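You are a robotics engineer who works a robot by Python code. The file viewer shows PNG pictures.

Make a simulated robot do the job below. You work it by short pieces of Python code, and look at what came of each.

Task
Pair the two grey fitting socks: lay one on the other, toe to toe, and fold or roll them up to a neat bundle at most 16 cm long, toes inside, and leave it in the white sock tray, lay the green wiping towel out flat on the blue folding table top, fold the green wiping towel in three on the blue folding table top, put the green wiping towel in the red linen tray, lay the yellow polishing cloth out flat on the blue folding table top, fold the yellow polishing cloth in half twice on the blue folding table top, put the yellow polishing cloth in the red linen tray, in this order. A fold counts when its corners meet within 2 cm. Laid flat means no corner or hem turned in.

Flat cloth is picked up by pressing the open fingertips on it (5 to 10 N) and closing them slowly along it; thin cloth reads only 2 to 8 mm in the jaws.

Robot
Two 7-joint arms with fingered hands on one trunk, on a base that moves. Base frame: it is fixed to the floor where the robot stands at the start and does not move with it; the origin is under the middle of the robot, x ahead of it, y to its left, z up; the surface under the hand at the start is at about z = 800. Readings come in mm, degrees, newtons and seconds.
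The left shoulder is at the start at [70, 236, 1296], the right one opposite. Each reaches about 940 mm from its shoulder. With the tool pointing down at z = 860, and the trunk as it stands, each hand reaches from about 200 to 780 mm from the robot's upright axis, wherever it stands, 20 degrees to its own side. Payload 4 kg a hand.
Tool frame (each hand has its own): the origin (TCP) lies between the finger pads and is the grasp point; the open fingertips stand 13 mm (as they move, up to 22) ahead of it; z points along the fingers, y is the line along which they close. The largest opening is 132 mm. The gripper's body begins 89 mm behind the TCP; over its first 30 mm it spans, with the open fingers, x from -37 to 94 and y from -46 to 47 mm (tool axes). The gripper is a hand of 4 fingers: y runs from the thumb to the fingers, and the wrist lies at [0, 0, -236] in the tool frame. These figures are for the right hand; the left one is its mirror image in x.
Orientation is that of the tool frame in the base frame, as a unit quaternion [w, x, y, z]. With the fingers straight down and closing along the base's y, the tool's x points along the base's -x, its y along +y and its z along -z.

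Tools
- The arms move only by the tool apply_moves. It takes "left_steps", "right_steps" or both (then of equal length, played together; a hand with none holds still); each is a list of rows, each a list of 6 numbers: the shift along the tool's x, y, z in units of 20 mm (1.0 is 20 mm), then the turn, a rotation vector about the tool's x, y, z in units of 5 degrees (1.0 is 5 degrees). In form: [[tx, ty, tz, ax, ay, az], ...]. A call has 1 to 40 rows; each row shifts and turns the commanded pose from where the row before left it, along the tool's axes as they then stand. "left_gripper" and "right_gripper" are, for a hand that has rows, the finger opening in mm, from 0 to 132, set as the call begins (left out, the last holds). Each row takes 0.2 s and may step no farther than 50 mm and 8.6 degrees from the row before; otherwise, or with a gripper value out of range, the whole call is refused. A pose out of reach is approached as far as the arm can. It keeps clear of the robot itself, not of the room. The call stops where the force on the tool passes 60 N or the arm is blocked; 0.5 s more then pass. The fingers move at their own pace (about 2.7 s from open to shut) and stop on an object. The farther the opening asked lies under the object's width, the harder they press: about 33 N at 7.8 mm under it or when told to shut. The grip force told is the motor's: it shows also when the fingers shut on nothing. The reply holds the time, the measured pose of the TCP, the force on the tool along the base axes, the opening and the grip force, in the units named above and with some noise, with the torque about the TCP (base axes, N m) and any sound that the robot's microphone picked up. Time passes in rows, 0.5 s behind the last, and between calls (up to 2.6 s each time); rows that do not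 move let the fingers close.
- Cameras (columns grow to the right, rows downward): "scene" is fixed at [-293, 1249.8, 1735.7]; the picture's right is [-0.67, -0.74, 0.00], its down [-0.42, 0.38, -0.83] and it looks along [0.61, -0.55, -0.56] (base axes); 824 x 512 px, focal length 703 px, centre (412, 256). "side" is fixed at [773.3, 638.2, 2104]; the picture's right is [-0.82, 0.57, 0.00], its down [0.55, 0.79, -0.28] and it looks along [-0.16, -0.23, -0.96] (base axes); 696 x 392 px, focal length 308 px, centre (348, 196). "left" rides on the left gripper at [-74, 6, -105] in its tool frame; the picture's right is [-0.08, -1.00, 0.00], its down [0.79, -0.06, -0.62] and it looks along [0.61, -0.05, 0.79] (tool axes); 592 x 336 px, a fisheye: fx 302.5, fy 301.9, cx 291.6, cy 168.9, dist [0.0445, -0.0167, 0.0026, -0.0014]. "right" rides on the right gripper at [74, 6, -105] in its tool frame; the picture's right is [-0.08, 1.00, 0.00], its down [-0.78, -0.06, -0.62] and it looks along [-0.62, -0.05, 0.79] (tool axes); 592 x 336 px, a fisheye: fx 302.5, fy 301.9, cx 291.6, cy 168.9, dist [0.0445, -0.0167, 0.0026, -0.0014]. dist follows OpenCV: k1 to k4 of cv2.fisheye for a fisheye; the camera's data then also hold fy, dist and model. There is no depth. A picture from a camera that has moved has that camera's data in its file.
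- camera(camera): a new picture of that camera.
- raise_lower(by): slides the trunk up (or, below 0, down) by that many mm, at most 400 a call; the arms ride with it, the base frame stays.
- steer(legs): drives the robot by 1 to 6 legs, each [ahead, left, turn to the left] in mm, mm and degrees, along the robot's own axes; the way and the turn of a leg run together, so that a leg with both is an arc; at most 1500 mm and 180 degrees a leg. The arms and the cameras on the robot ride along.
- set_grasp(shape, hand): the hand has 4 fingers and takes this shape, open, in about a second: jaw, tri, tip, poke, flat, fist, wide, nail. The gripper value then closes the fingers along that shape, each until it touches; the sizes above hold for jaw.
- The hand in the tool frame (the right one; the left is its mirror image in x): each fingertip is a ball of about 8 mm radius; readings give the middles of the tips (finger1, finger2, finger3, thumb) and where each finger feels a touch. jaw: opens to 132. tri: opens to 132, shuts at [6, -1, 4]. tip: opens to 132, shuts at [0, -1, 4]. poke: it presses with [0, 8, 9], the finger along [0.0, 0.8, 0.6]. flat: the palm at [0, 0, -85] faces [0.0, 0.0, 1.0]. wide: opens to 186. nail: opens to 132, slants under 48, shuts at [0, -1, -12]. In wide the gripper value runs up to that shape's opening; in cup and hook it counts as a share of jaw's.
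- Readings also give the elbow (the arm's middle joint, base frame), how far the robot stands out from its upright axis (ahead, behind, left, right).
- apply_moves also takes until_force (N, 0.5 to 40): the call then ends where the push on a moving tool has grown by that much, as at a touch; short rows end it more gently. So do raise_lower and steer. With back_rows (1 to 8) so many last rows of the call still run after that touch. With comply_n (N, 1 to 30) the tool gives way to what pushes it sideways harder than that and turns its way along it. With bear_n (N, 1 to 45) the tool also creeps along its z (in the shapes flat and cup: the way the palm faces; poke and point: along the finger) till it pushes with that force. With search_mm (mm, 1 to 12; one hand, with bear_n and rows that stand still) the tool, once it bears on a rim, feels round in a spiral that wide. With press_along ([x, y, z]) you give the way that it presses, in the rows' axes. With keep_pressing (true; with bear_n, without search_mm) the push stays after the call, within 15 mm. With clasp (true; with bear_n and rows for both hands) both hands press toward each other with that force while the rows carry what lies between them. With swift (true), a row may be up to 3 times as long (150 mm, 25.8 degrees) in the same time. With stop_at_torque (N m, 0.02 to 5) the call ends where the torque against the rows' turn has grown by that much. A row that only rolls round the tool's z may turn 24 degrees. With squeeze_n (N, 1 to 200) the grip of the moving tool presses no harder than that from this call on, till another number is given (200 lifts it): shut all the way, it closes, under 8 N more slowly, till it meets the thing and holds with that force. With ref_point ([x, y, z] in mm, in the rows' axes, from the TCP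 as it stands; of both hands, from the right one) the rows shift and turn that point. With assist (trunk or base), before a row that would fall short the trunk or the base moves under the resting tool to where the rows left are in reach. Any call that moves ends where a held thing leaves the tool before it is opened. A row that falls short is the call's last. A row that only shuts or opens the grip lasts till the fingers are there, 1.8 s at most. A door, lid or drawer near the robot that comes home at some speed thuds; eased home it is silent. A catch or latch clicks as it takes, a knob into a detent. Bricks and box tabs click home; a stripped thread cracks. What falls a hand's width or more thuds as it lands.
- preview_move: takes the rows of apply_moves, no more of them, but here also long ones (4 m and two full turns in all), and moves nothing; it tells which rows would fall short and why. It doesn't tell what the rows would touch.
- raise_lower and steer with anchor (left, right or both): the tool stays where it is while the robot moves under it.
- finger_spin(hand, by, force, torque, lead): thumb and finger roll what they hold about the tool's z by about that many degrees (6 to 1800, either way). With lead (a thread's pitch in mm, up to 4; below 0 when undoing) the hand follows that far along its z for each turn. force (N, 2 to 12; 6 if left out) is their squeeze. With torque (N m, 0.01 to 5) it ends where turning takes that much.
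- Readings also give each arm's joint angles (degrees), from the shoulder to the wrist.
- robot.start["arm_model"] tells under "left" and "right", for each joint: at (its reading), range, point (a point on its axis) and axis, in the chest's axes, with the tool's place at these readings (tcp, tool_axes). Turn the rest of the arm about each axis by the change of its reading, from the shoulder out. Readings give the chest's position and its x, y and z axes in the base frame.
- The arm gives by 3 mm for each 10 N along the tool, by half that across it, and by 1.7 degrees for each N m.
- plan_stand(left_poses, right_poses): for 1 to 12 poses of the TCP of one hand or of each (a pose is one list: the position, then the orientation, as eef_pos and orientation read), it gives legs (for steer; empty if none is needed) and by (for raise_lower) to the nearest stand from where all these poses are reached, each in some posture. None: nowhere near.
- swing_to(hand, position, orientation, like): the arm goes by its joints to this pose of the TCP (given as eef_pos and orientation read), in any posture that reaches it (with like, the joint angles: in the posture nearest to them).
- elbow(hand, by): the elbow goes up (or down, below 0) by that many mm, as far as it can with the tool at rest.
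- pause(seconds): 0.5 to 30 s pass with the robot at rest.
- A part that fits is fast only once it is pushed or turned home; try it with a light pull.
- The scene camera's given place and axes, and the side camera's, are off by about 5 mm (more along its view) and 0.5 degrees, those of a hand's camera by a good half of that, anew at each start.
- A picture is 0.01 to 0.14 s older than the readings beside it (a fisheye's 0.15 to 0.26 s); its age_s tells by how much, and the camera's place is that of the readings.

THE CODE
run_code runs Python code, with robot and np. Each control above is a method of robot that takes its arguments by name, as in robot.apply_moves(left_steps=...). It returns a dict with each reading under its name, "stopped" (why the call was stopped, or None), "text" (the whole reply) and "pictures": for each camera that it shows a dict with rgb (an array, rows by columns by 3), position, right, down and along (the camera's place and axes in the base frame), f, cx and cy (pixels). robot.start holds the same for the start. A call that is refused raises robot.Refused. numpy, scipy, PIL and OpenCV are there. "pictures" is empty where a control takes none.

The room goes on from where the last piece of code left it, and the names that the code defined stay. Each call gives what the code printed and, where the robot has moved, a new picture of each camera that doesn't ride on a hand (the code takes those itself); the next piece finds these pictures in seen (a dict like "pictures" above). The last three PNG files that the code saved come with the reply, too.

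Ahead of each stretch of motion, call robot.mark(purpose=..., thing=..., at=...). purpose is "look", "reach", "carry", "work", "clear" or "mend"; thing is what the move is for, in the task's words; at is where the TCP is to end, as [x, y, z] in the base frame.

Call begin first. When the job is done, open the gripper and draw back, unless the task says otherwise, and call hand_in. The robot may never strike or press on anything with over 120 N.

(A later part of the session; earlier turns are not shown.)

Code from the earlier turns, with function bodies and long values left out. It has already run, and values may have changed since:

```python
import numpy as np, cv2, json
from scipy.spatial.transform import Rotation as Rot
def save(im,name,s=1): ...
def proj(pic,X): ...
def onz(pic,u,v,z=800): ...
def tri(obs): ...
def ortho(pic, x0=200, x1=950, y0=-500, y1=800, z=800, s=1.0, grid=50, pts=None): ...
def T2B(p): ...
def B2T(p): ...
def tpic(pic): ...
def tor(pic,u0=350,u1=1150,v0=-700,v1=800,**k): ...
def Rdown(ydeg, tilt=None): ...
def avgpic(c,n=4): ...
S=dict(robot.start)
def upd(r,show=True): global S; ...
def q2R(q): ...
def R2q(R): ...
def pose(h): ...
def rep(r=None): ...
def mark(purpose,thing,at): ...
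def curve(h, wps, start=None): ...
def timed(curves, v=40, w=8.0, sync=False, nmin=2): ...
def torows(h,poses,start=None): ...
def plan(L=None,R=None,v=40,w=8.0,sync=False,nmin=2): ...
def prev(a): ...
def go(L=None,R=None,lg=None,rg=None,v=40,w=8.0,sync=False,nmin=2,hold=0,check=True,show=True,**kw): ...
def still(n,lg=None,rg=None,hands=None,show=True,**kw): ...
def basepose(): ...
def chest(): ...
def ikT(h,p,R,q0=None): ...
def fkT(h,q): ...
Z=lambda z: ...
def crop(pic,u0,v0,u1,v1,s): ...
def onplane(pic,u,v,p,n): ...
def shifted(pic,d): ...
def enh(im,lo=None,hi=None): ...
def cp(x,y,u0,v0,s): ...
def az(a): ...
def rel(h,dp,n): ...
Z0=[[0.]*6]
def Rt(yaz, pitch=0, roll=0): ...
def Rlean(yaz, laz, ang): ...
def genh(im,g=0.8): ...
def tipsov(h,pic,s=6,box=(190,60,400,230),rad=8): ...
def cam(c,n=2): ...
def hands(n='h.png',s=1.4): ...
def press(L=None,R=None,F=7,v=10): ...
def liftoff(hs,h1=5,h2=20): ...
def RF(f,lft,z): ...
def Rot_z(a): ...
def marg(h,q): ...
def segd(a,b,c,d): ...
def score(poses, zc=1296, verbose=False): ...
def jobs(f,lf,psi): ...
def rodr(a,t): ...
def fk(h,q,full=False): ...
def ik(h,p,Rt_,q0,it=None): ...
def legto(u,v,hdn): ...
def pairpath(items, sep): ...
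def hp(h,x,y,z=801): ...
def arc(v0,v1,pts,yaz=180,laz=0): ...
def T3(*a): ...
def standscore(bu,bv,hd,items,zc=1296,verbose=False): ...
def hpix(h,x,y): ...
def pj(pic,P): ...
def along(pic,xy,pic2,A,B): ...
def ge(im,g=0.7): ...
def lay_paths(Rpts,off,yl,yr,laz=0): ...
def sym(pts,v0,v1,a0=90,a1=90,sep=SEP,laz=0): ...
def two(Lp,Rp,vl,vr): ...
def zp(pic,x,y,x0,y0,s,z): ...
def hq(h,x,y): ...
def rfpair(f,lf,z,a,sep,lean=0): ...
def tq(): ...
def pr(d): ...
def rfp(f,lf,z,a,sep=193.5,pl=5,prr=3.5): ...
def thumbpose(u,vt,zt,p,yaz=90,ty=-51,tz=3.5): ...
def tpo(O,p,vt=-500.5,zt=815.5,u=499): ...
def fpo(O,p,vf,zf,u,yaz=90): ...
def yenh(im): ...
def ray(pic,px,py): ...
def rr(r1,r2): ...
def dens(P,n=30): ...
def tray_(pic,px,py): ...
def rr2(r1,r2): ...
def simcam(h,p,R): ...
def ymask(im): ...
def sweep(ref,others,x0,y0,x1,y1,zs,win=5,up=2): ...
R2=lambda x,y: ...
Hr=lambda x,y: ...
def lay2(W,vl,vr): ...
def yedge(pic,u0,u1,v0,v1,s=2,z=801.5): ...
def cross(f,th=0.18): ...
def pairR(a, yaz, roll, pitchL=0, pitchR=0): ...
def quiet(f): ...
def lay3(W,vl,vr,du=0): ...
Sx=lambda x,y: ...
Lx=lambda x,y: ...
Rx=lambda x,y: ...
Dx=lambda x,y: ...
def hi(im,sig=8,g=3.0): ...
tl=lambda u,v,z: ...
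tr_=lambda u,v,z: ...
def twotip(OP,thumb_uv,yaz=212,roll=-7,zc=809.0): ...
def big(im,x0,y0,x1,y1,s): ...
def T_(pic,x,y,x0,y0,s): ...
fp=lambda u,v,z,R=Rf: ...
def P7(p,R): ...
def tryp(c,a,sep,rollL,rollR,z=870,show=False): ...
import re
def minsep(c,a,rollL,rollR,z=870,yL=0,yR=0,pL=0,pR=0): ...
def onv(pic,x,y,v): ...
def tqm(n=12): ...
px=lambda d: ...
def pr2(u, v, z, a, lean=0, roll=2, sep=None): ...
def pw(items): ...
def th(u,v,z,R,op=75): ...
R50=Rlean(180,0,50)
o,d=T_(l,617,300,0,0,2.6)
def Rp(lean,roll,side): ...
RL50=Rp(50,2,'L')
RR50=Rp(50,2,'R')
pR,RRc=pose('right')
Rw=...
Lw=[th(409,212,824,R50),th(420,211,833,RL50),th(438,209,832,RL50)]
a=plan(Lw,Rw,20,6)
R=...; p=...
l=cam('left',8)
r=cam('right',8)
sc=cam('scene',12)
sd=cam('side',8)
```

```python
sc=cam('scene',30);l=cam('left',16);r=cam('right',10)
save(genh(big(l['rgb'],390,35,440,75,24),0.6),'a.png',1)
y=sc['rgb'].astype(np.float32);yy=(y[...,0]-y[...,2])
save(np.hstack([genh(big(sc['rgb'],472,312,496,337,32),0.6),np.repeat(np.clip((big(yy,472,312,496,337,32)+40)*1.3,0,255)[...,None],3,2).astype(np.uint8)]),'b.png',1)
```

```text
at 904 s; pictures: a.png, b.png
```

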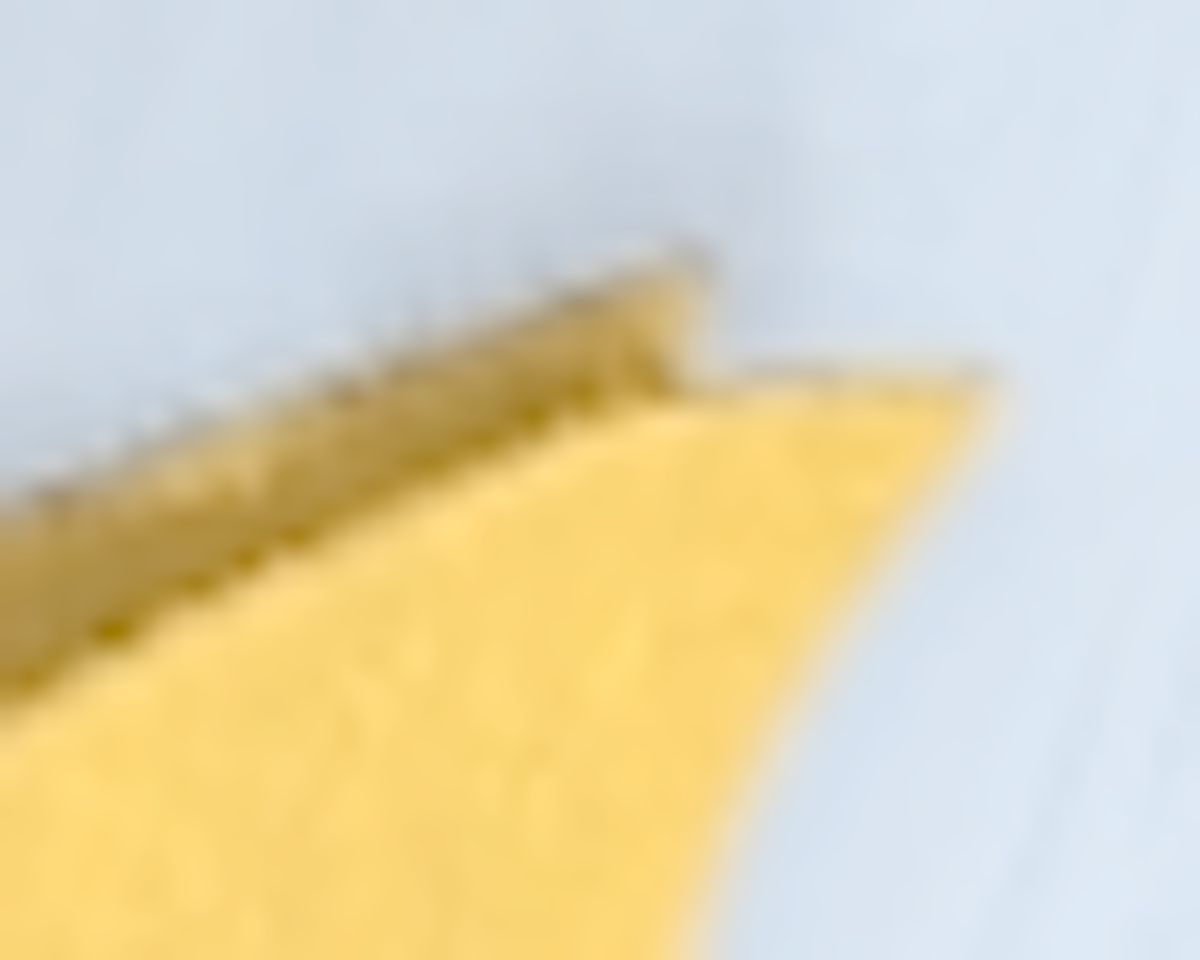

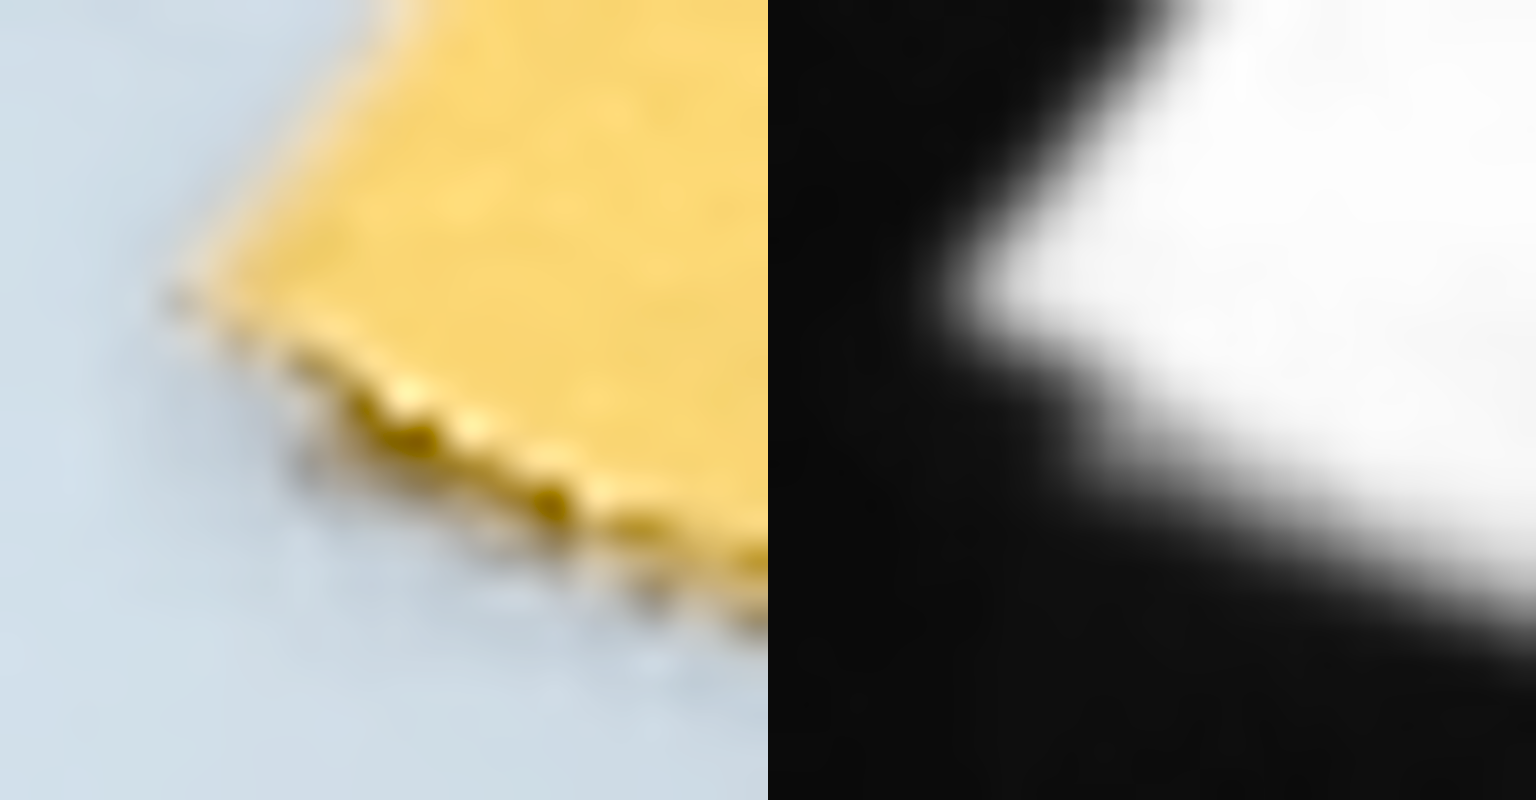

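```python
A=rr2(T_(l,712,252,390,35,24),T_(sc,292,470,472,312,32));print('Atop',A,zp(sc,292,470,472,312,32,801),zp(l,712,252,390,35,24,801))
for z in [801.5,802.5,803.5,805]:
    B=zp(sc,165,298,472,312,32,z);print('Blow',B,np.linalg.norm(B-zp(sc,292,470,472,312,32,801)).round(1))
print('Btop',rr2(T_(l,1003,370,390,35,24),T_(sc,250,320,472,312,32)))
print('crease ends',zp(r,*(np.array([848-748,157])),112,20,3.4,815),zp(r,916-748,140,112,20,3.4,806))
```

```text
Atop (array([546.8, 236.2, 802.6]), 0.7) [547.4 234.8 801. ] [553.9 234.4 801. ]
Blow [561.3 223.4 801.5] 18.0
Blow [560.9 224.5 802.5] 17.0
Blow [560.5 225.6 803.5] 16.2
Blow [559.8 227.3 805. ] 15.0
Btop (array([551.1, 234.6, 811.8]), 0.0)
crease ends [574.3  93.9 815. ] [540.3  86.7 806. ]
at 904 s; pictures: none, as the robot has not moved
```

```python
mark('reach','yellow polishing cloth',(360,209,777))
r_=go([th(439,209,814,RL50)],[th(439,104,814,RR50)],v=5,sync=True,show=False)
dn=[0.0,float(np.sin(np.radians(50))),float(np.cos(np.radians(50)))]
for i in range(3):
    r_=still(3,hands=['left','right'],bear_n=3.5,press_along=dn,show=False)
    if all(S[h+'_contact_force'][2]>2 for h in ['left','right']): break
rep(r_)
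for h in ['left','right']:
    p,R=pose(h);print(h,(p+R@np.array(S[h+'_fingertips'][3])).round(1),(p+R@np.array(S[h+'_fingertips'][1])).round(1))
```

```text
t 908.3 stopped: None
   > left_mean force: [-0.36, 0.35, 2.36]
   > right_mean force: [0.3, 0.08, 2.6]
   > left joints allow a turn about the tool's z of: [40.0, -360.0]
   > right joints allow a turn about the tool's z of: [360.0, -200.0]
   > stops so far: 1, the hardest at 92 N
  left [406.  207.4 776. ] yaz 180.2 z [ 0.77 -0.03 -0.64] F [-0.8  0.9  3. ] open 75.4 grip 0.1 q [75, 11, -135, 105, -34, -76, -13]
  right [404.  103.7 776.4] yaz 180.3 z [ 0.77  0.04 -0.64] F [ 0.3 -0.1  3.1] open 75.4 grip 0.1 q [77, 2, -139, 102, -54, -72, 14]
left [439.7 207.8 811.9] [380.8 207.4 738.3]
right [437.3 104.4 810.8] [379.  104.2 738.9]
at 908 s; pictures: scene, side
```

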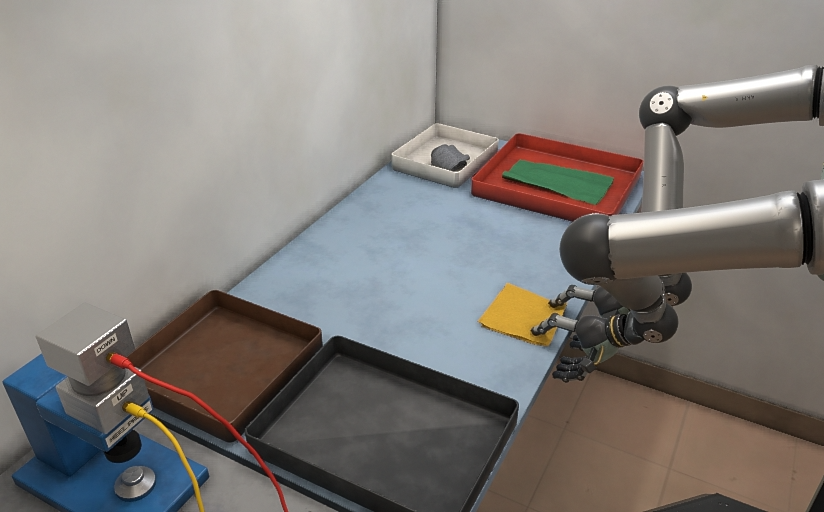

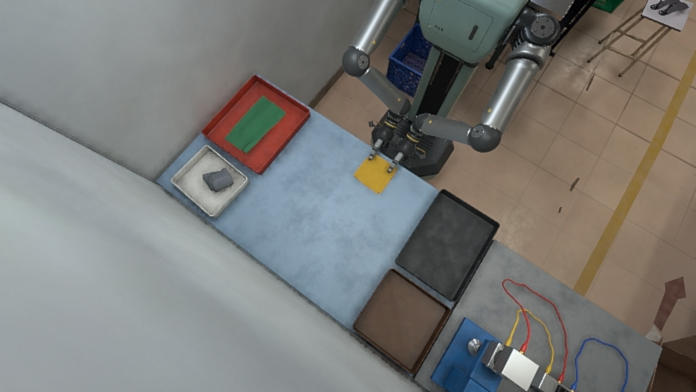

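```python
a=dict(left_steps=rel('left',(-45,0,0),9),right_steps=rel('right',(-44,0,0),9))
print(prev(a))
r_=upd(robot.apply_moves(**a,bear_n=3.5,press_along=dn),True)
for h in ['left','right']:
    p,R=pose(h);print(h,(p+R@np.array(S[h+'_fingertips'][3])).round(1),(p+R@np.array(S[h+'_fingertips'][1])).round(1))
l=cam('left',4);r=cam('right',4);sc=cam('scene',10);sd=cam('side',6)
save(genh(np.hstack([l['rgb'],r['rgb']]),0.8),'h.png',1.4)
save(np.hstack([tor(sd,330,550,60,270,s=3.8,z=803,grid=20),tor(sc,330,550,60,270,s=3.8,z=803,grid=20)]),'c.png',1)
```

```text
True
t 910.5 stopped: None
   > left joints allow a turn about the tool's z of: [50.0, -360.0]
   > right joints allow a turn about the tool's z of: [360.0, -50.0]
   > stops so far: 1, the hardest at 92 N
  left [362.5 209.  776.9] yaz 180.2 z [ 0.77 -0.03 -0.64] F [ 1.7 -0.6  4.9] open 73.9 grip 0.2 q [70, 14, -132, 109, -36, -83, -13]
  right [362.6 103.4 776.9] yaz 180.3 z [ 0.77  0.04 -0.64] F [ 1.4 -0.4  4. ] open 74.8 grip 0.0 q [67, 8, -128, 105, -67, -82, 15]
left [394.5 208.7 810.3] [337.3 209.  739.2]
right [395.7 104.  810.9] [337.8 103.9 739.3]
at 911 s; pictures: scene, side, h.png, c.png
```

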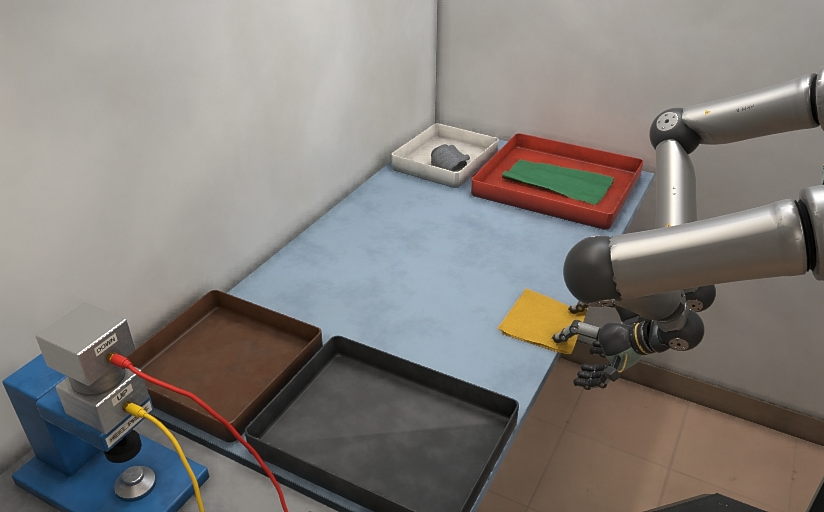

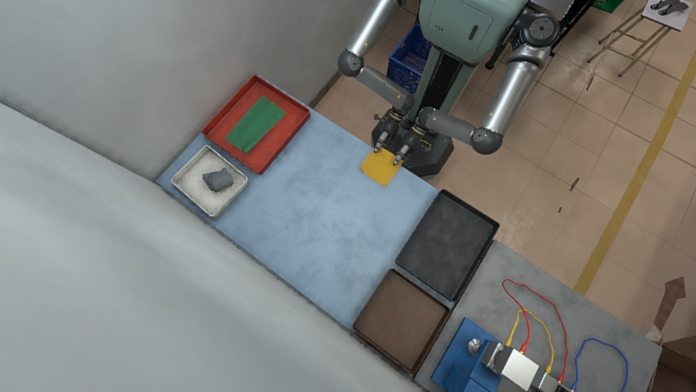

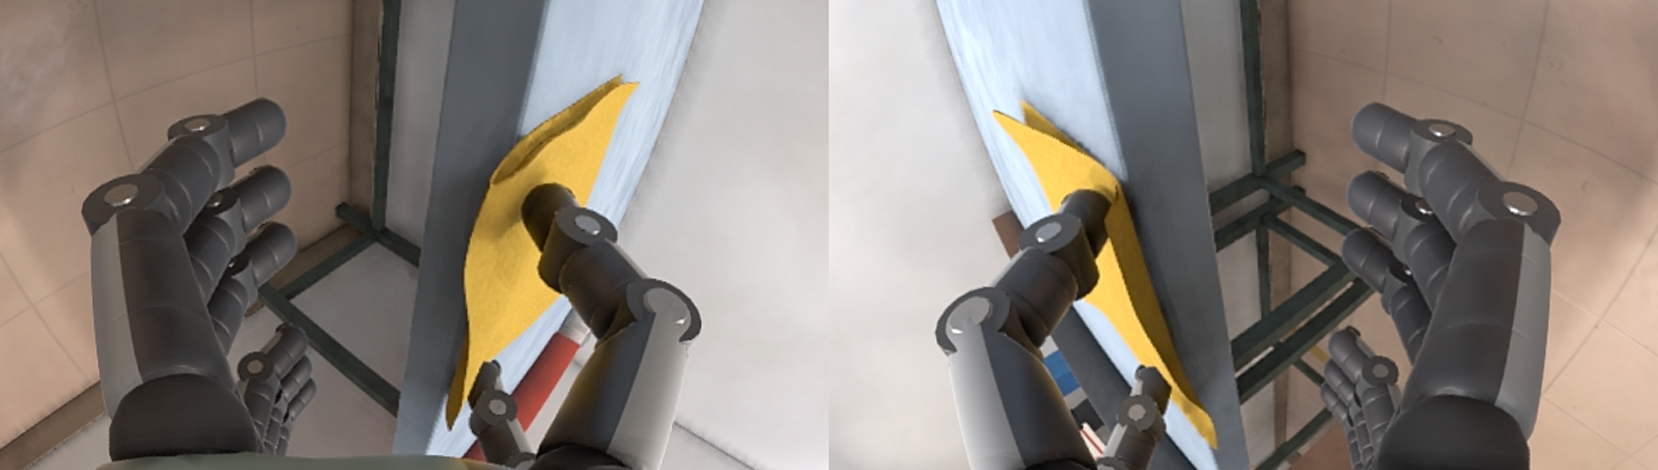

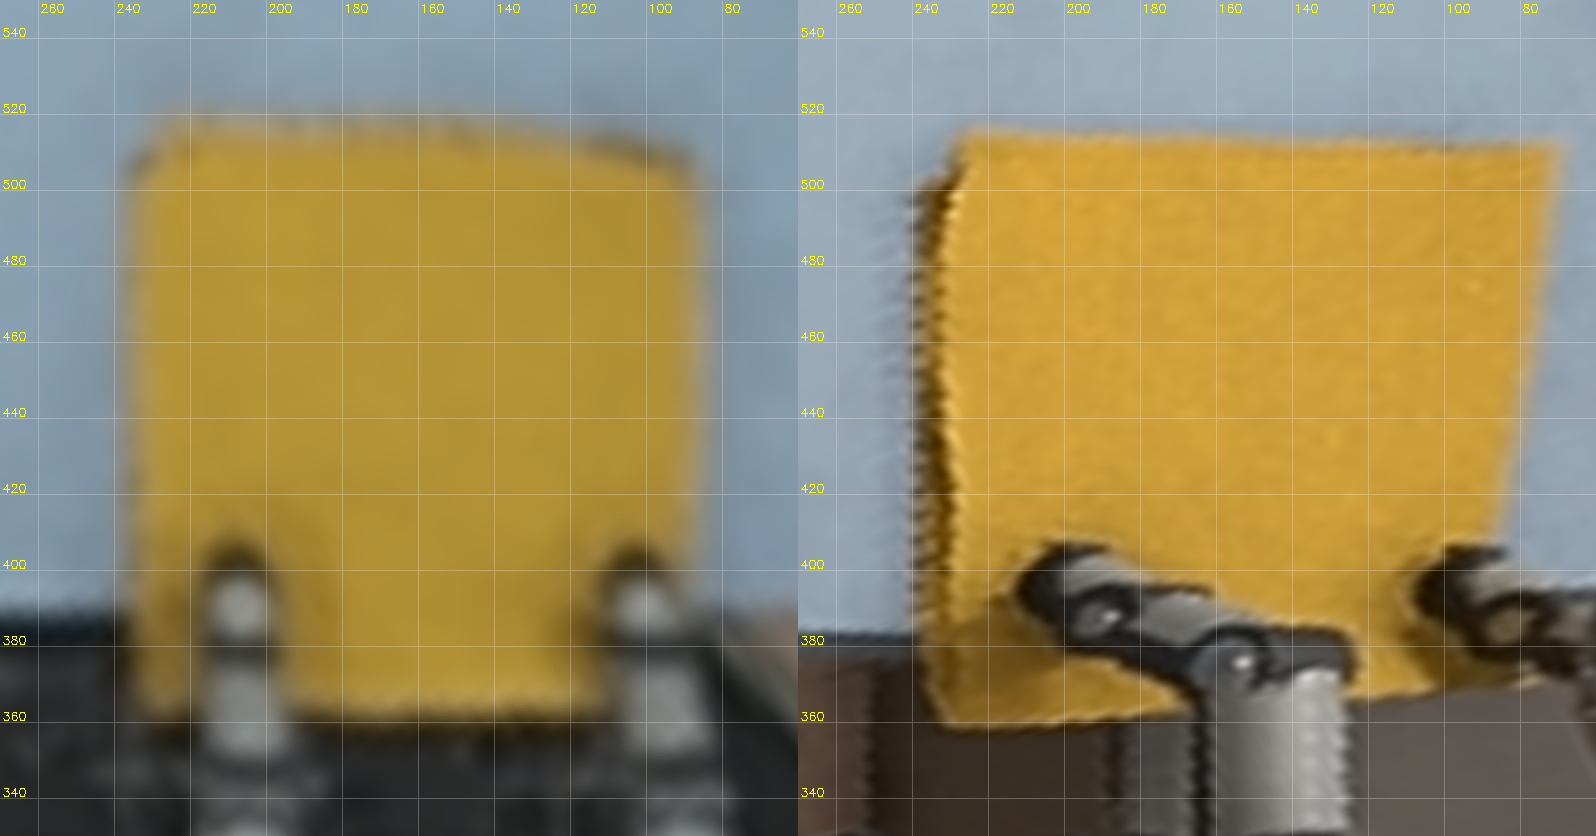

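```python
mark('reach','yellow polishing cloth',(372,208,809))
RL55=Rp(55,2,'L');RR55=Rp(55,2,'R')
pL,RLc=pose('left');pR,RRc=pose('right')
r_=go([(pL+Z(12),RLc),((371,208,809),RL55)],[(pR+Z(12),RRc),((372,104.5,810),RR55)],v=8,sync=True,show=False)
r_=still(4,lg=26,rg=26,squeeze_n=10)
for h in ['left','right']:
    p,R=pose(h);print(h,(p+R@np.array(S[h+'_fingertips'][3])).round(1),(p+R@np.array(S[h+'_fingertips'][1])).round(1))
l=cam('left',3);r=cam('right',3)
save(genh(np.hstack([big(l['rgb'],200,40,440,300,3.4),big(r['rgb'],152,40,392,300,3.4)]),0.8),'a.png',1)
```

```text
t 914.6 stopped: None
   > left_mean force: [0.06, -0.18, -0.03]
   > right_mean force: [-0.03, 0.08, -0.08]
   > left joints allow a turn about the tool's z of: [190.0, -230.0]
   > right joints allow a turn about the tool's z of: [240.0, -190.0]
   > stops so far: 1, the hardest at 92 N
  left [373.2 207.2 806.8] yaz 179.2 z [ 0.81 -0.04 -0.58] F [0.4 0.1 0.3] open 24.8 grip 0.0 q [71, 15, -130, 112, -37, -88, -14]
  right [371.1 103.8 807.8] yaz 179.4 z [ 0.82  0.03 -0.58] F [ 0.2 -0.2  0.9] open 25.2 grip 0.2 q [62, 15, -118, 108, -69, -92, 6]
left [389.9 207.1 822.9] [365.9 207.  786.7]
right [387.9 103.8 823.7] [363.3 103.3 787.9]
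at 915 s; pictures: scene, side, a.png
```

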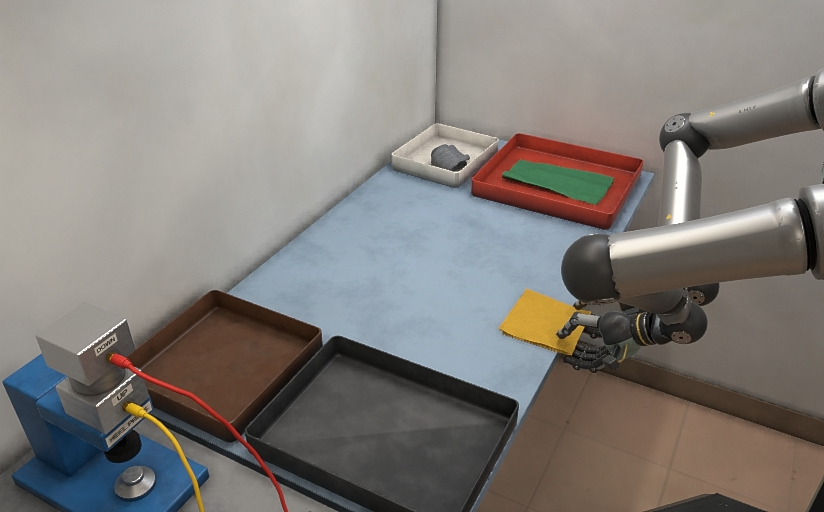

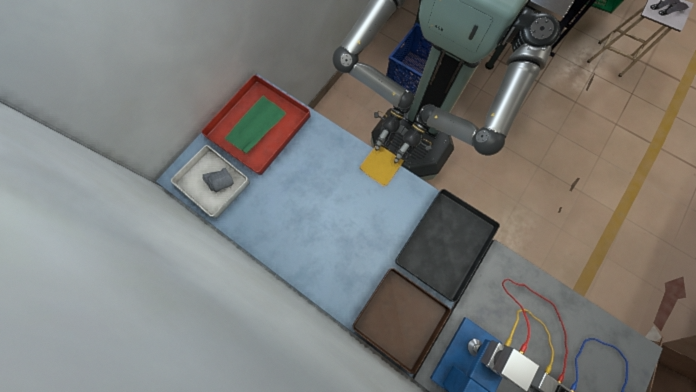

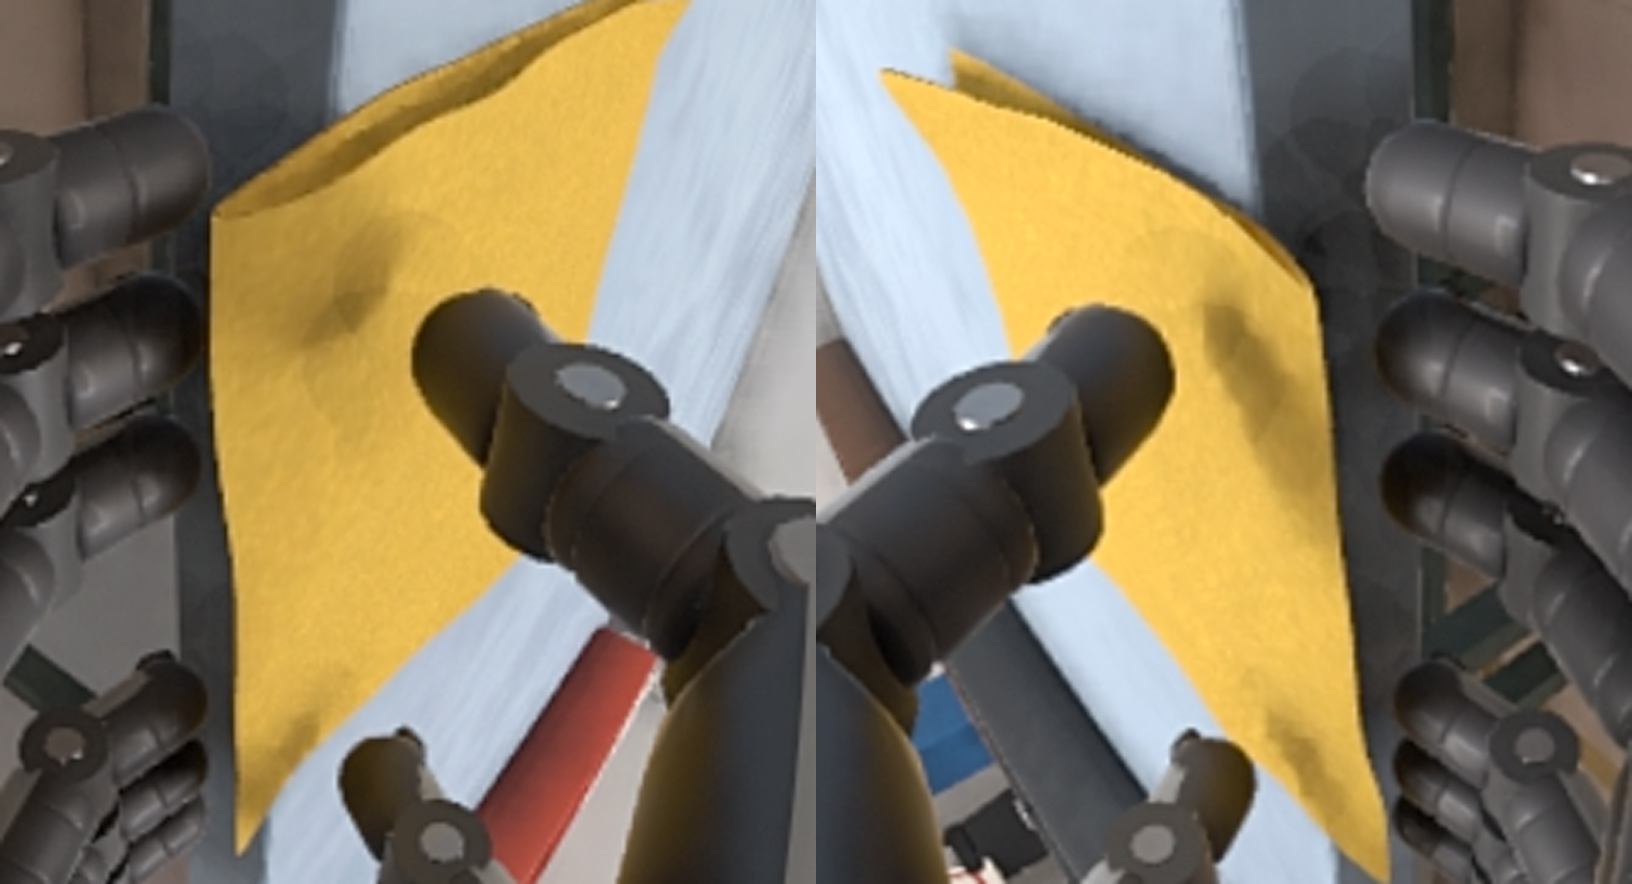

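```python
print('left end',rr2(T_(l,213,213,200,40,3.4),T_(r,1386-816,888,152,40,3.4)))
print('right end',rr2(T_(r,1316-816,290,152,40,3.4),T_(l,240,857,200,40,3.4)))
print('edge',zp(l,335,80,200,40,3.4,800),zp(r,1250-816,120,152,40,3.4,800))
```

```text
left end (array([359.6, 233. , 804.8]), 0.3)
right end (array([364. ,  88. , 808.3]), 0.7)
edge [388.5 238.9 800. ] [387.   76.8 800. ]
at 915 s; pictures: none, as the robot has not moved
```

```python
mark('reach','yellow polishing cloth',(373,208,808))
r_=upd(robot.apply_moves(left_steps=rel('left',(0,0,1),2)+Z0*5,right_steps=rel('right',(3.5,0,0.5),2)+Z0*5,left_gripper=1.0,right_gripper=1.0,squeeze_n=10),True)
for h in ['left','right']: print(h,S[h+'_fingertips'],S.get(h+'_touch'))
l=cam('left',3);r=cam('right',3);sc=cam('scene',8)
save(genh(np.hstack([big(l['rgb'],200,20,440,300,3.2),big(r['rgb'],152,20,392,300,3.2)]),0.8),'a.png',1)
save(hi(big(sc['rgb'],490,280,610,365,11),24,2),'b.png',1)
```

```text
t 916.5 stopped: None
   > left_mean force: [0.14, -0.15, 0.49]
   > right_mean force: [-0.41, -0.13, 0.13]
   > right_touch: [[27.9, 2.4, 14.1], -, -, -]
   > left joints allow a turn about the tool's z of: [190.0, -230.0]
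   > right joints allow a turn about the tool's z of: [240.0, -190.0]
   > stops so far: 1, the hardest at 92 N
  left [372.3 207.1 808.8] yaz 179.3 z [ 0.82 -0.04 -0.58] F [-0.1 -1.1  0.7] open 0.0 grip 10.0 q [71, 15, -130, 112, -37, -88, -15]
  right [373.8 103.1 808.9] yaz 179.4 z [ 0.82  0.03 -0.58] F [-0.9  1.8  0.9] open 0.0 grip 5.4 q [63, 15, -119, 108, -69, -91, 7]
left [[-23.5, 3.7, 5.0], [0.2, 8.4, 7.7], [23.4, 2.7, 5.7], [-0.4, -11.5, 4.7]] [None, None, None, [-6.3, -15.7, 15.2]]
right [[23.0, 3.4, 5.2], [-0.1, 10.0, 6.8], [-23.0, 4.3, 5.7], [-0.4, -10.6, 4.7]] [[27.9, 2.4, 14.1], None, None, None]
at 916 s; pictures: scene, side, a.png, b.png
```

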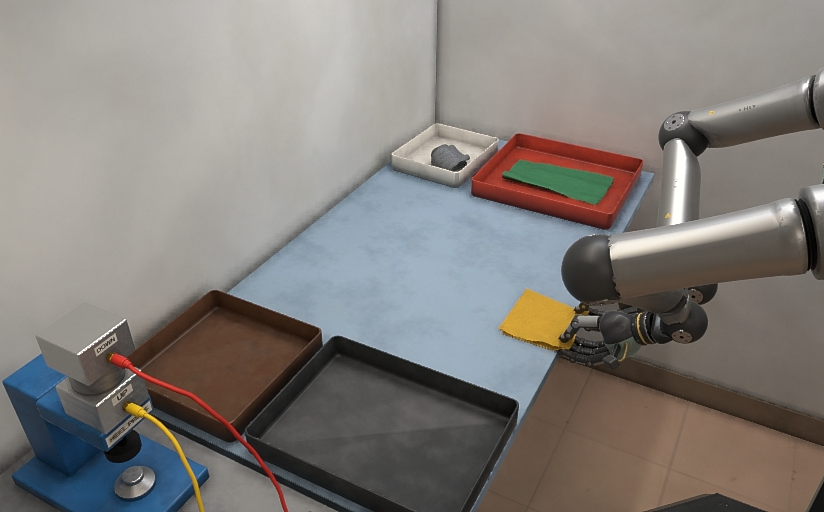

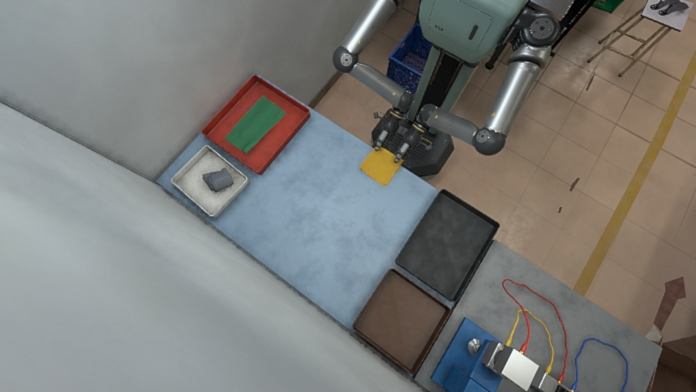

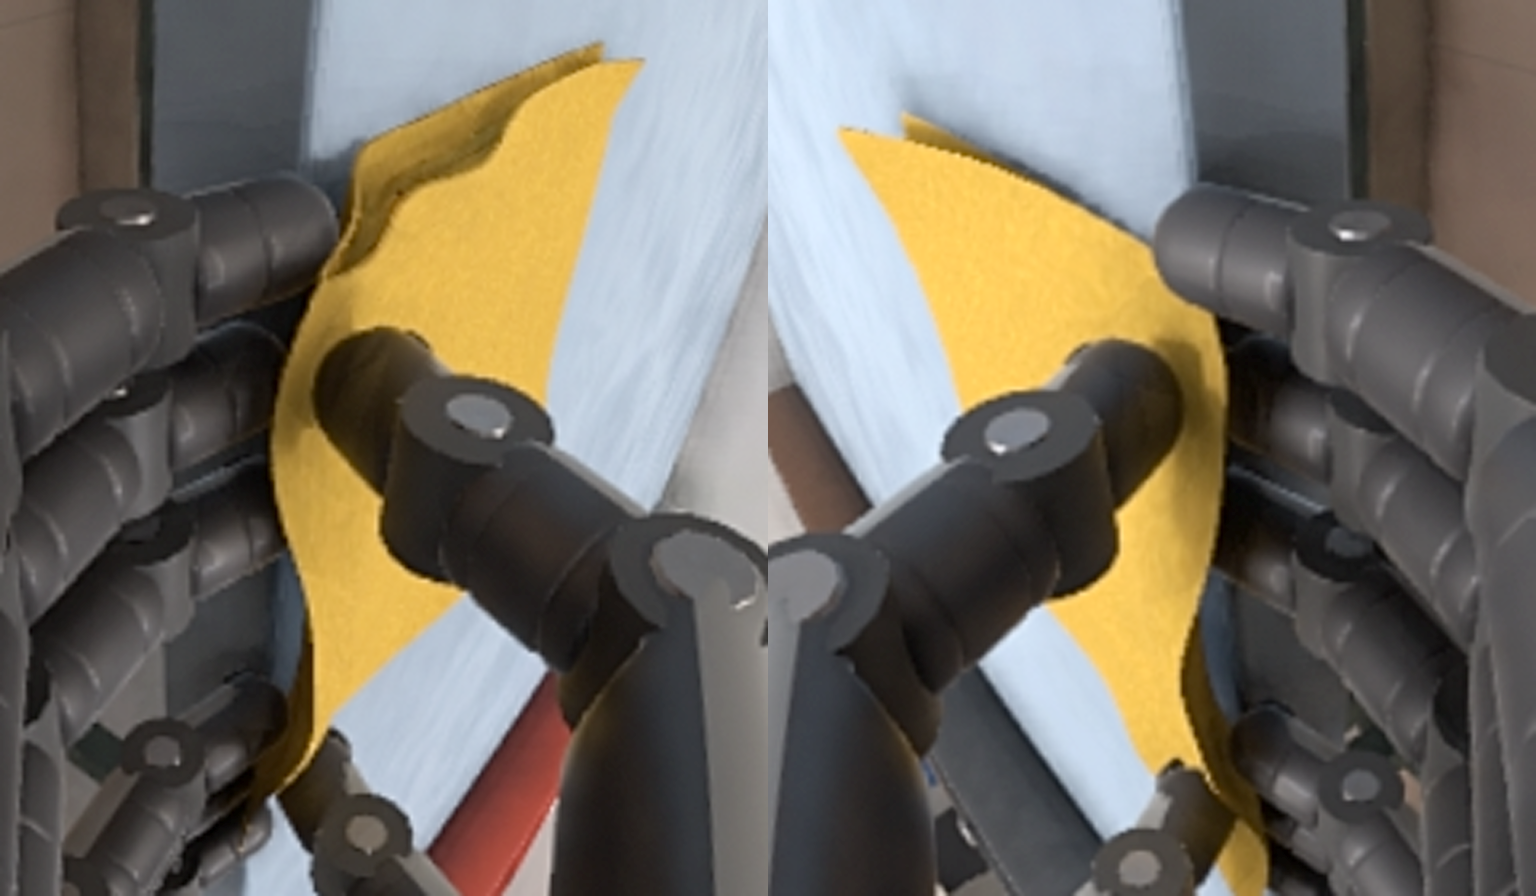

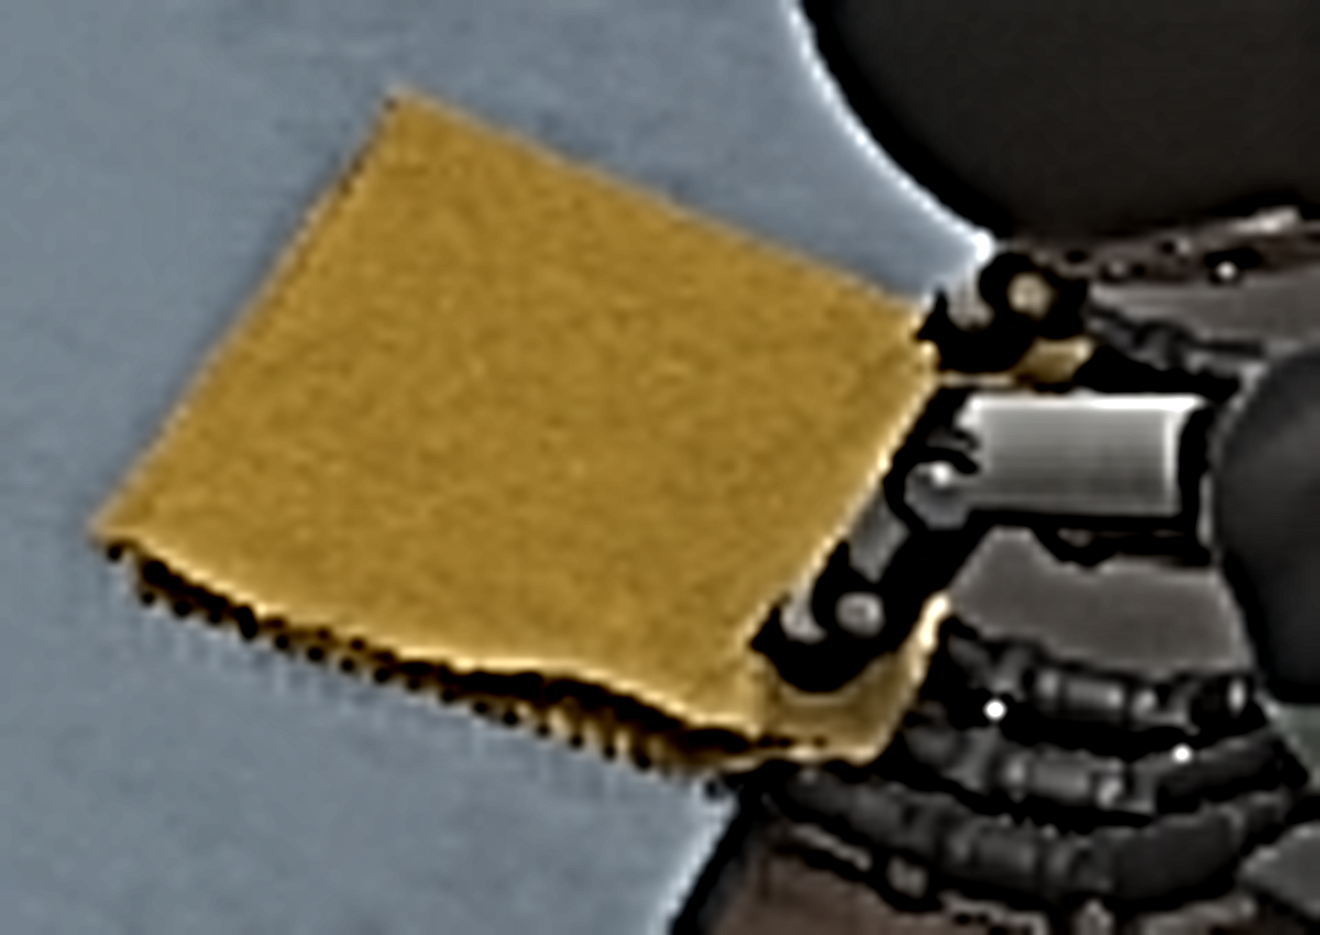

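```python
mark('carry','yellow polishing cloth',(665,-480,1020))
cF=RF(625,62,1022);print(cF)
it=[(369,155.2,816,90,55,2,103),(371,155,840,90,52,2,103),(388,156,885,90,44,2,102),(428,160,935,88,32,2,101),(478,175,975,80,22,2.5,100),(515,198,1005,66,16,3,100),(cF[0],cF[1],1022,55.5,14,3,100)]
Lw,Rw=pw(it)
a=plan(Lw,Rw,12,4,True);print(len(a['left_steps']),prev(a))
r_=go(Lw[:2],Rw[:2],v=7,w=4,sync=True,show=False);rep(r_)
if min(S['left_finger_force'],S['right_finger_force'])>3:
    r_=go(Lw[2:],Rw[2:],v=13,w=4,sync=True,hold=1)
l=cam('left',3);r=cam('right',3);sc=cam('scene',8)
save(genh(np.hstack([l['rgb'],r['rgb']]),0.8),'h.png',1.4)
print('elbows',B2T(S['left_elbow']),B2T(S['right_elbow']),S['stands out'])
```

```text
[ 536.73515671  217.15172392 1022.        ]
left hand would fall short: row 20, 21, 22, 23, 24, 25, 26, 27 (row 20: the arm would meet the robot's body; short by 11.0 mm and 3.0 degrees; another posture of the arm reaches the last pose; with assist the robot looks for a place from which the rows are in reach)
right hand would fall short: row 22, 23, 24, 25, 26, 27 (row 22: joint 6 at its end (1 is at the shoulder); short by 3.0 mm and 1.0 degrees; another posture of the arm reaches the last pose; with assist the robot looks for a place from which the rows are in reach)
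left fingertips at the last pose, as now bent (base frame): [[445.0, 459.0, 1014.0], [435.0, 438.0, 1013.0], [434.0, 415.0, 1016.0], [454.0, 433.0, 1020.0]]
right fingertips at the last pose, as now bent (base frame): [[410.0, 319.0, 1016.0], [410.0, 343.0, 1013.0], [421.0, 364.0, 1016.0], [428.0, 338.0, 1020.0]]
28 False
t 918.1 stopped: None
   > left joints allow a turn about the tool's z of: [180.0, -270.0]
   > right joints allow a turn about the tool's z of: [270.0, -170.0]
   > stops so far: 1, the hardest at 92 N
  left [369.8 207.5 839.8] yaz 180.0 z [ 0.79 -0.04 -0.61] F [ 0.3 -0.6  0.3] open 0.0 grip 10.3 q [67, 23, -119, 118, -40, -88, -24]
  right [371.2 104.2 841.3] yaz 180.3 z [ 0.79  0.03 -0.62] F [ 0.6  0.7 -0.8] open 0.0 grip 10.3 q [56, 23, -104, 115, -67, -91, -10]
left hand would fall short: row 16, 17, 18, 19, 20, 21, 22, 23 (row 16: the arm would meet the robot's body; short by 6.0 mm and 1.0 degrees; another posture of the arm reaches the last pose; with assist the robot looks for a place from which the rows are in reach)
right hand would fall short: row 18, 19, 20, 21, 22, 23 (row 18: joint 6 at its end (1 is at the shoulder); short by 8.0 mm and 2.0 degrees; another posture of the arm reaches the last pose; with assist the robot looks for a place from which the rows are in reach)
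left fingertips at the last pose, as now bent (base frame): [[446.0, 459.0, 1014.0], [437.0, 438.0, 1013.0], [435.0, 414.0, 1016.0], [455.0, 433.0, 1020.0]]
right fingertips at the last pose, as now bent (base frame): [[414.0, 316.0, 1018.0], [408.0, 342.0, 1012.0], [421.0, 362.0, 1018.0], [426.0, 337.0, 1019.0]]
Traceback (most recent call last):
  File "code370", line 8, in <module>
    r_=go(Lw[2:],Rw[2:],v=13,w=4,sync=True,hold=1)
  File "code7", line 76, in go
    if check and not prev(a): raise RuntimeError('out of reach')
                              ^^^^^^^^^^^^^^^^^^^^^^^^^^^^^^^^^^
RuntimeError: out of reach
at 918 s; pictures: scene, side
```

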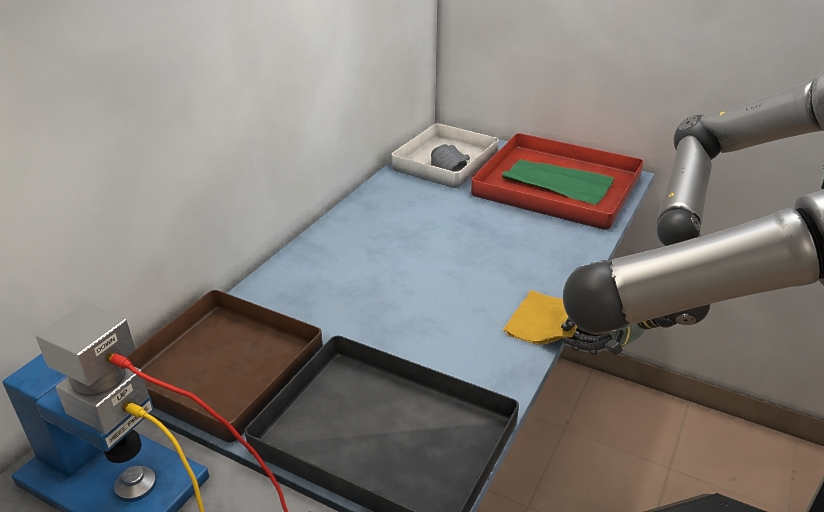

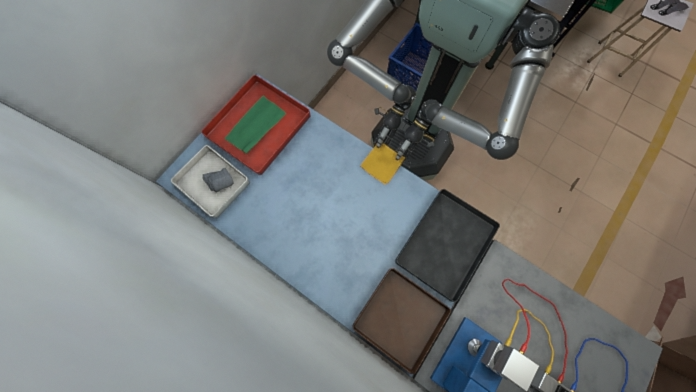

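```python
def chk(it,v=12,w=4):
    Lw,Rw=pw(it);a=plan(Lw,Rw,v,w,True);n=len(a['left_steps'])
    t=robot.preview_move(**{k:x[:40] for k,x in a.items()})['text']
    m=re.findall(r'(\w+) hand would fall short: row ([\d, ]+)\(row \d+: ([^;]*);',t)
    return n,[(h[0],rows.split(',')[0],why[:34]) for h,rows,why in m] or 'OK'
print(S['chest'] if 'chest' in S else [k for k in S if 'chest' in k])
for nm,it in {
 'az90 z985':[(388,156,885,90,44,2,102),(435,156,935,90,32,2,101),(500,156,970,90,20,2.5,100),(570,156,985,90,12,3,100)],
 'lean25':[(388,156,885,90,46,2,102),(430,160,935,88,38,2,101),(485,175,975,80,32,2.5,100),(530,198,1005,66,27,3,100),(555,215,1018,55.5,25,3,100)],
 'lean30':[(388,156,885,90,46,2,102),(430,160,935,88,40,2,101),(490,175,975,80,35,2.5,100),(540,198,1005,66,32,3,100),(570,215,1018,55.5,30,3,100)],
 'far first':[(392,156,880,90,44,2,102),(445,158,925,88,32,2,101),(515,170,960,80,22,2.5,100),(560,195,985,66,16,3,100),(570,210,1015,55.5,14,3,100)],
 }.items():
    print(nm,chk(it,13),chk(it,9,3))
```

```text
['chest position', 'chest axes']
az90 z985 (22, 'OK') (31, 'OK')
lean25 (24, [('l', '17', "the arm would meet the robot's bod"), ('r', '22 ', 'the arm would meet the other arm')]) (34, [('l', '24', "the arm would meet the robot's bod")])
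lean30 (25, [('l', '18', "the arm would meet the robot's bod"), ('r', '22 ', 'the arm would meet the other arm')]) (36, [('l', '25', "the arm would meet the robot's bod")])
far first (25, [('l', '18', "the arm would meet the robot's bod"), ('r', '24 ', 'the arm would meet the other arm')]) (35, [('l', '26', "the arm would meet the robot's bod"), ('r', '34 ', 'the arm would meet the other arm')])
at 918 s; pictures: scene, side
```

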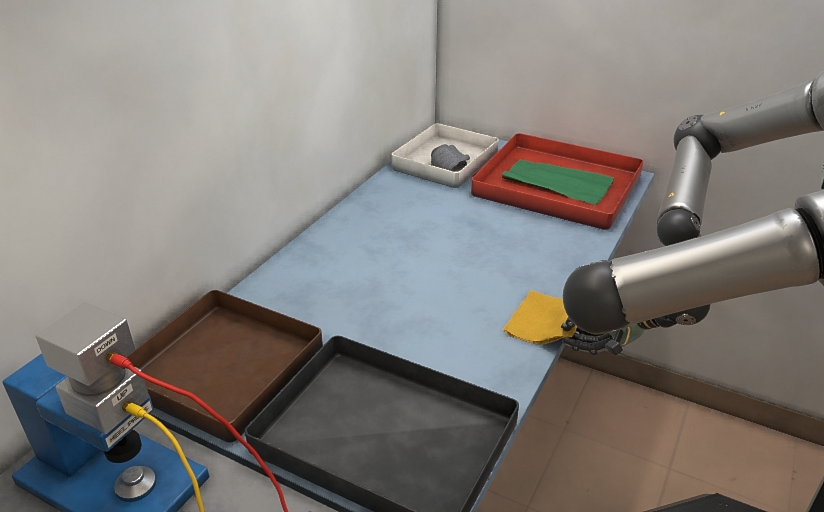

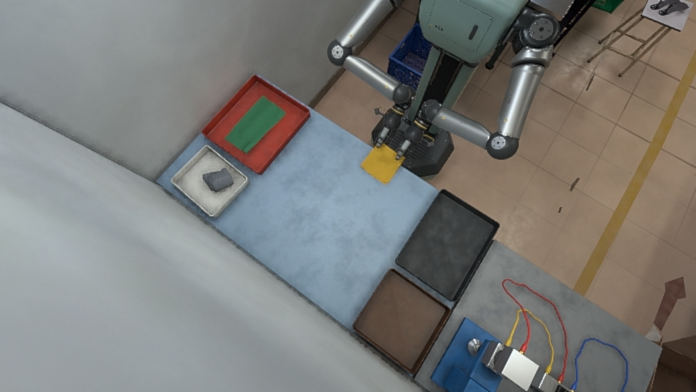

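```python
it=[(388,156,885,90,44,2,102),(435,156,935,90,32,2,101),(495,156,970,90,21,2.5,100),(550,156,985,90,13,3,100)]
Lw,Rw=pw(it)
r_=go(Lw,Rw,v=12,w=4,sync=True,hold=1)
l=cam('left',3);r=cam('right',3);sc=cam('scene',8)
save(genh(np.hstack([l['rgb'],r['rgb']]),0.8),'h.png',1.4)
print('elbows',B2T(S['left_elbow']),B2T(S['right_elbow']),S['stands out'],S['chest position'])
for nm,it in {
 'z1020':[(545,185,1005,73,14,3,100),(537,217,1020,55.5,14,3,100)],
 'z1000':[(545,185,995,73,14,3,100),(537,217,1000,55.5,14,3,100)],
 'z1020 v160':[(550,158,1005,73,14,3,100),(550,160,1020,55.5,14,3,100)],
 'z1020 az70':[(550,158,1005,80,14,3,100),(550,160,1020,70,14,3,100)],
 'z985':[(550,185,985,73,14,3,100),(550,210,985,55.5,14,3,100)],
 }.items():
    print(nm,chk(it,10,3))
```

```text
t 924.7 stopped: None
   > left joints allow a turn about the tool's z of: [10.0, -360.0]
   > right joints allow a turn about the tool's z of: [360.0, 0.0]
   > stops so far: 1, the hardest at 92 N
  left [549.9 205.4 985.7] yaz 179.9 z [ 0.22 -0.05 -0.97] F [-0.2 -0.5 -0.8] open 0.0 grip 10.0 q [34, -14, -9, 89, -17, -112, -151]
  right [548.9 105.8 985.3] yaz 180.1 z [ 0.22  0.06 -0.97] F [ 2.   0.5 -1. ] open 0.0 grip 10.0 q [34, -14, -9, 89, -18, -112, -150]
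elbows [ 196.81297554  300.40248445 1039.        ] [ 193.47923238    4.7102692  1037.9       ] [686.0, 288.0, 305.0, 305.0] [-131.9, 111.7, 1299.7]
z1020 (13, [('l', '7', "the arm would meet the robot's bod"), ('r', '8', 'joint 6 at its end (1 is at the sh')])
z1000 (13, [('l', '7', "the arm would meet the robot's bod"), ('r', '11', 'joint 6 at its end (1 is at the sh')])
z1020 v160 (13, [('l', '7', "the arm would meet the robot's bod"), ('r', '8', 'joint 6 at its end (1 is at the sh')])
z1020 az70 (8, [('l', '7 ', "the arm would meet the robot's bod"), ('r', '7 ', 'joint 6 at its end (1 is at the sh')])
z985 (13, [('l', '8', "the arm would meet the robot's bod")])
at 925 s; pictures: scene, side, h.png
```

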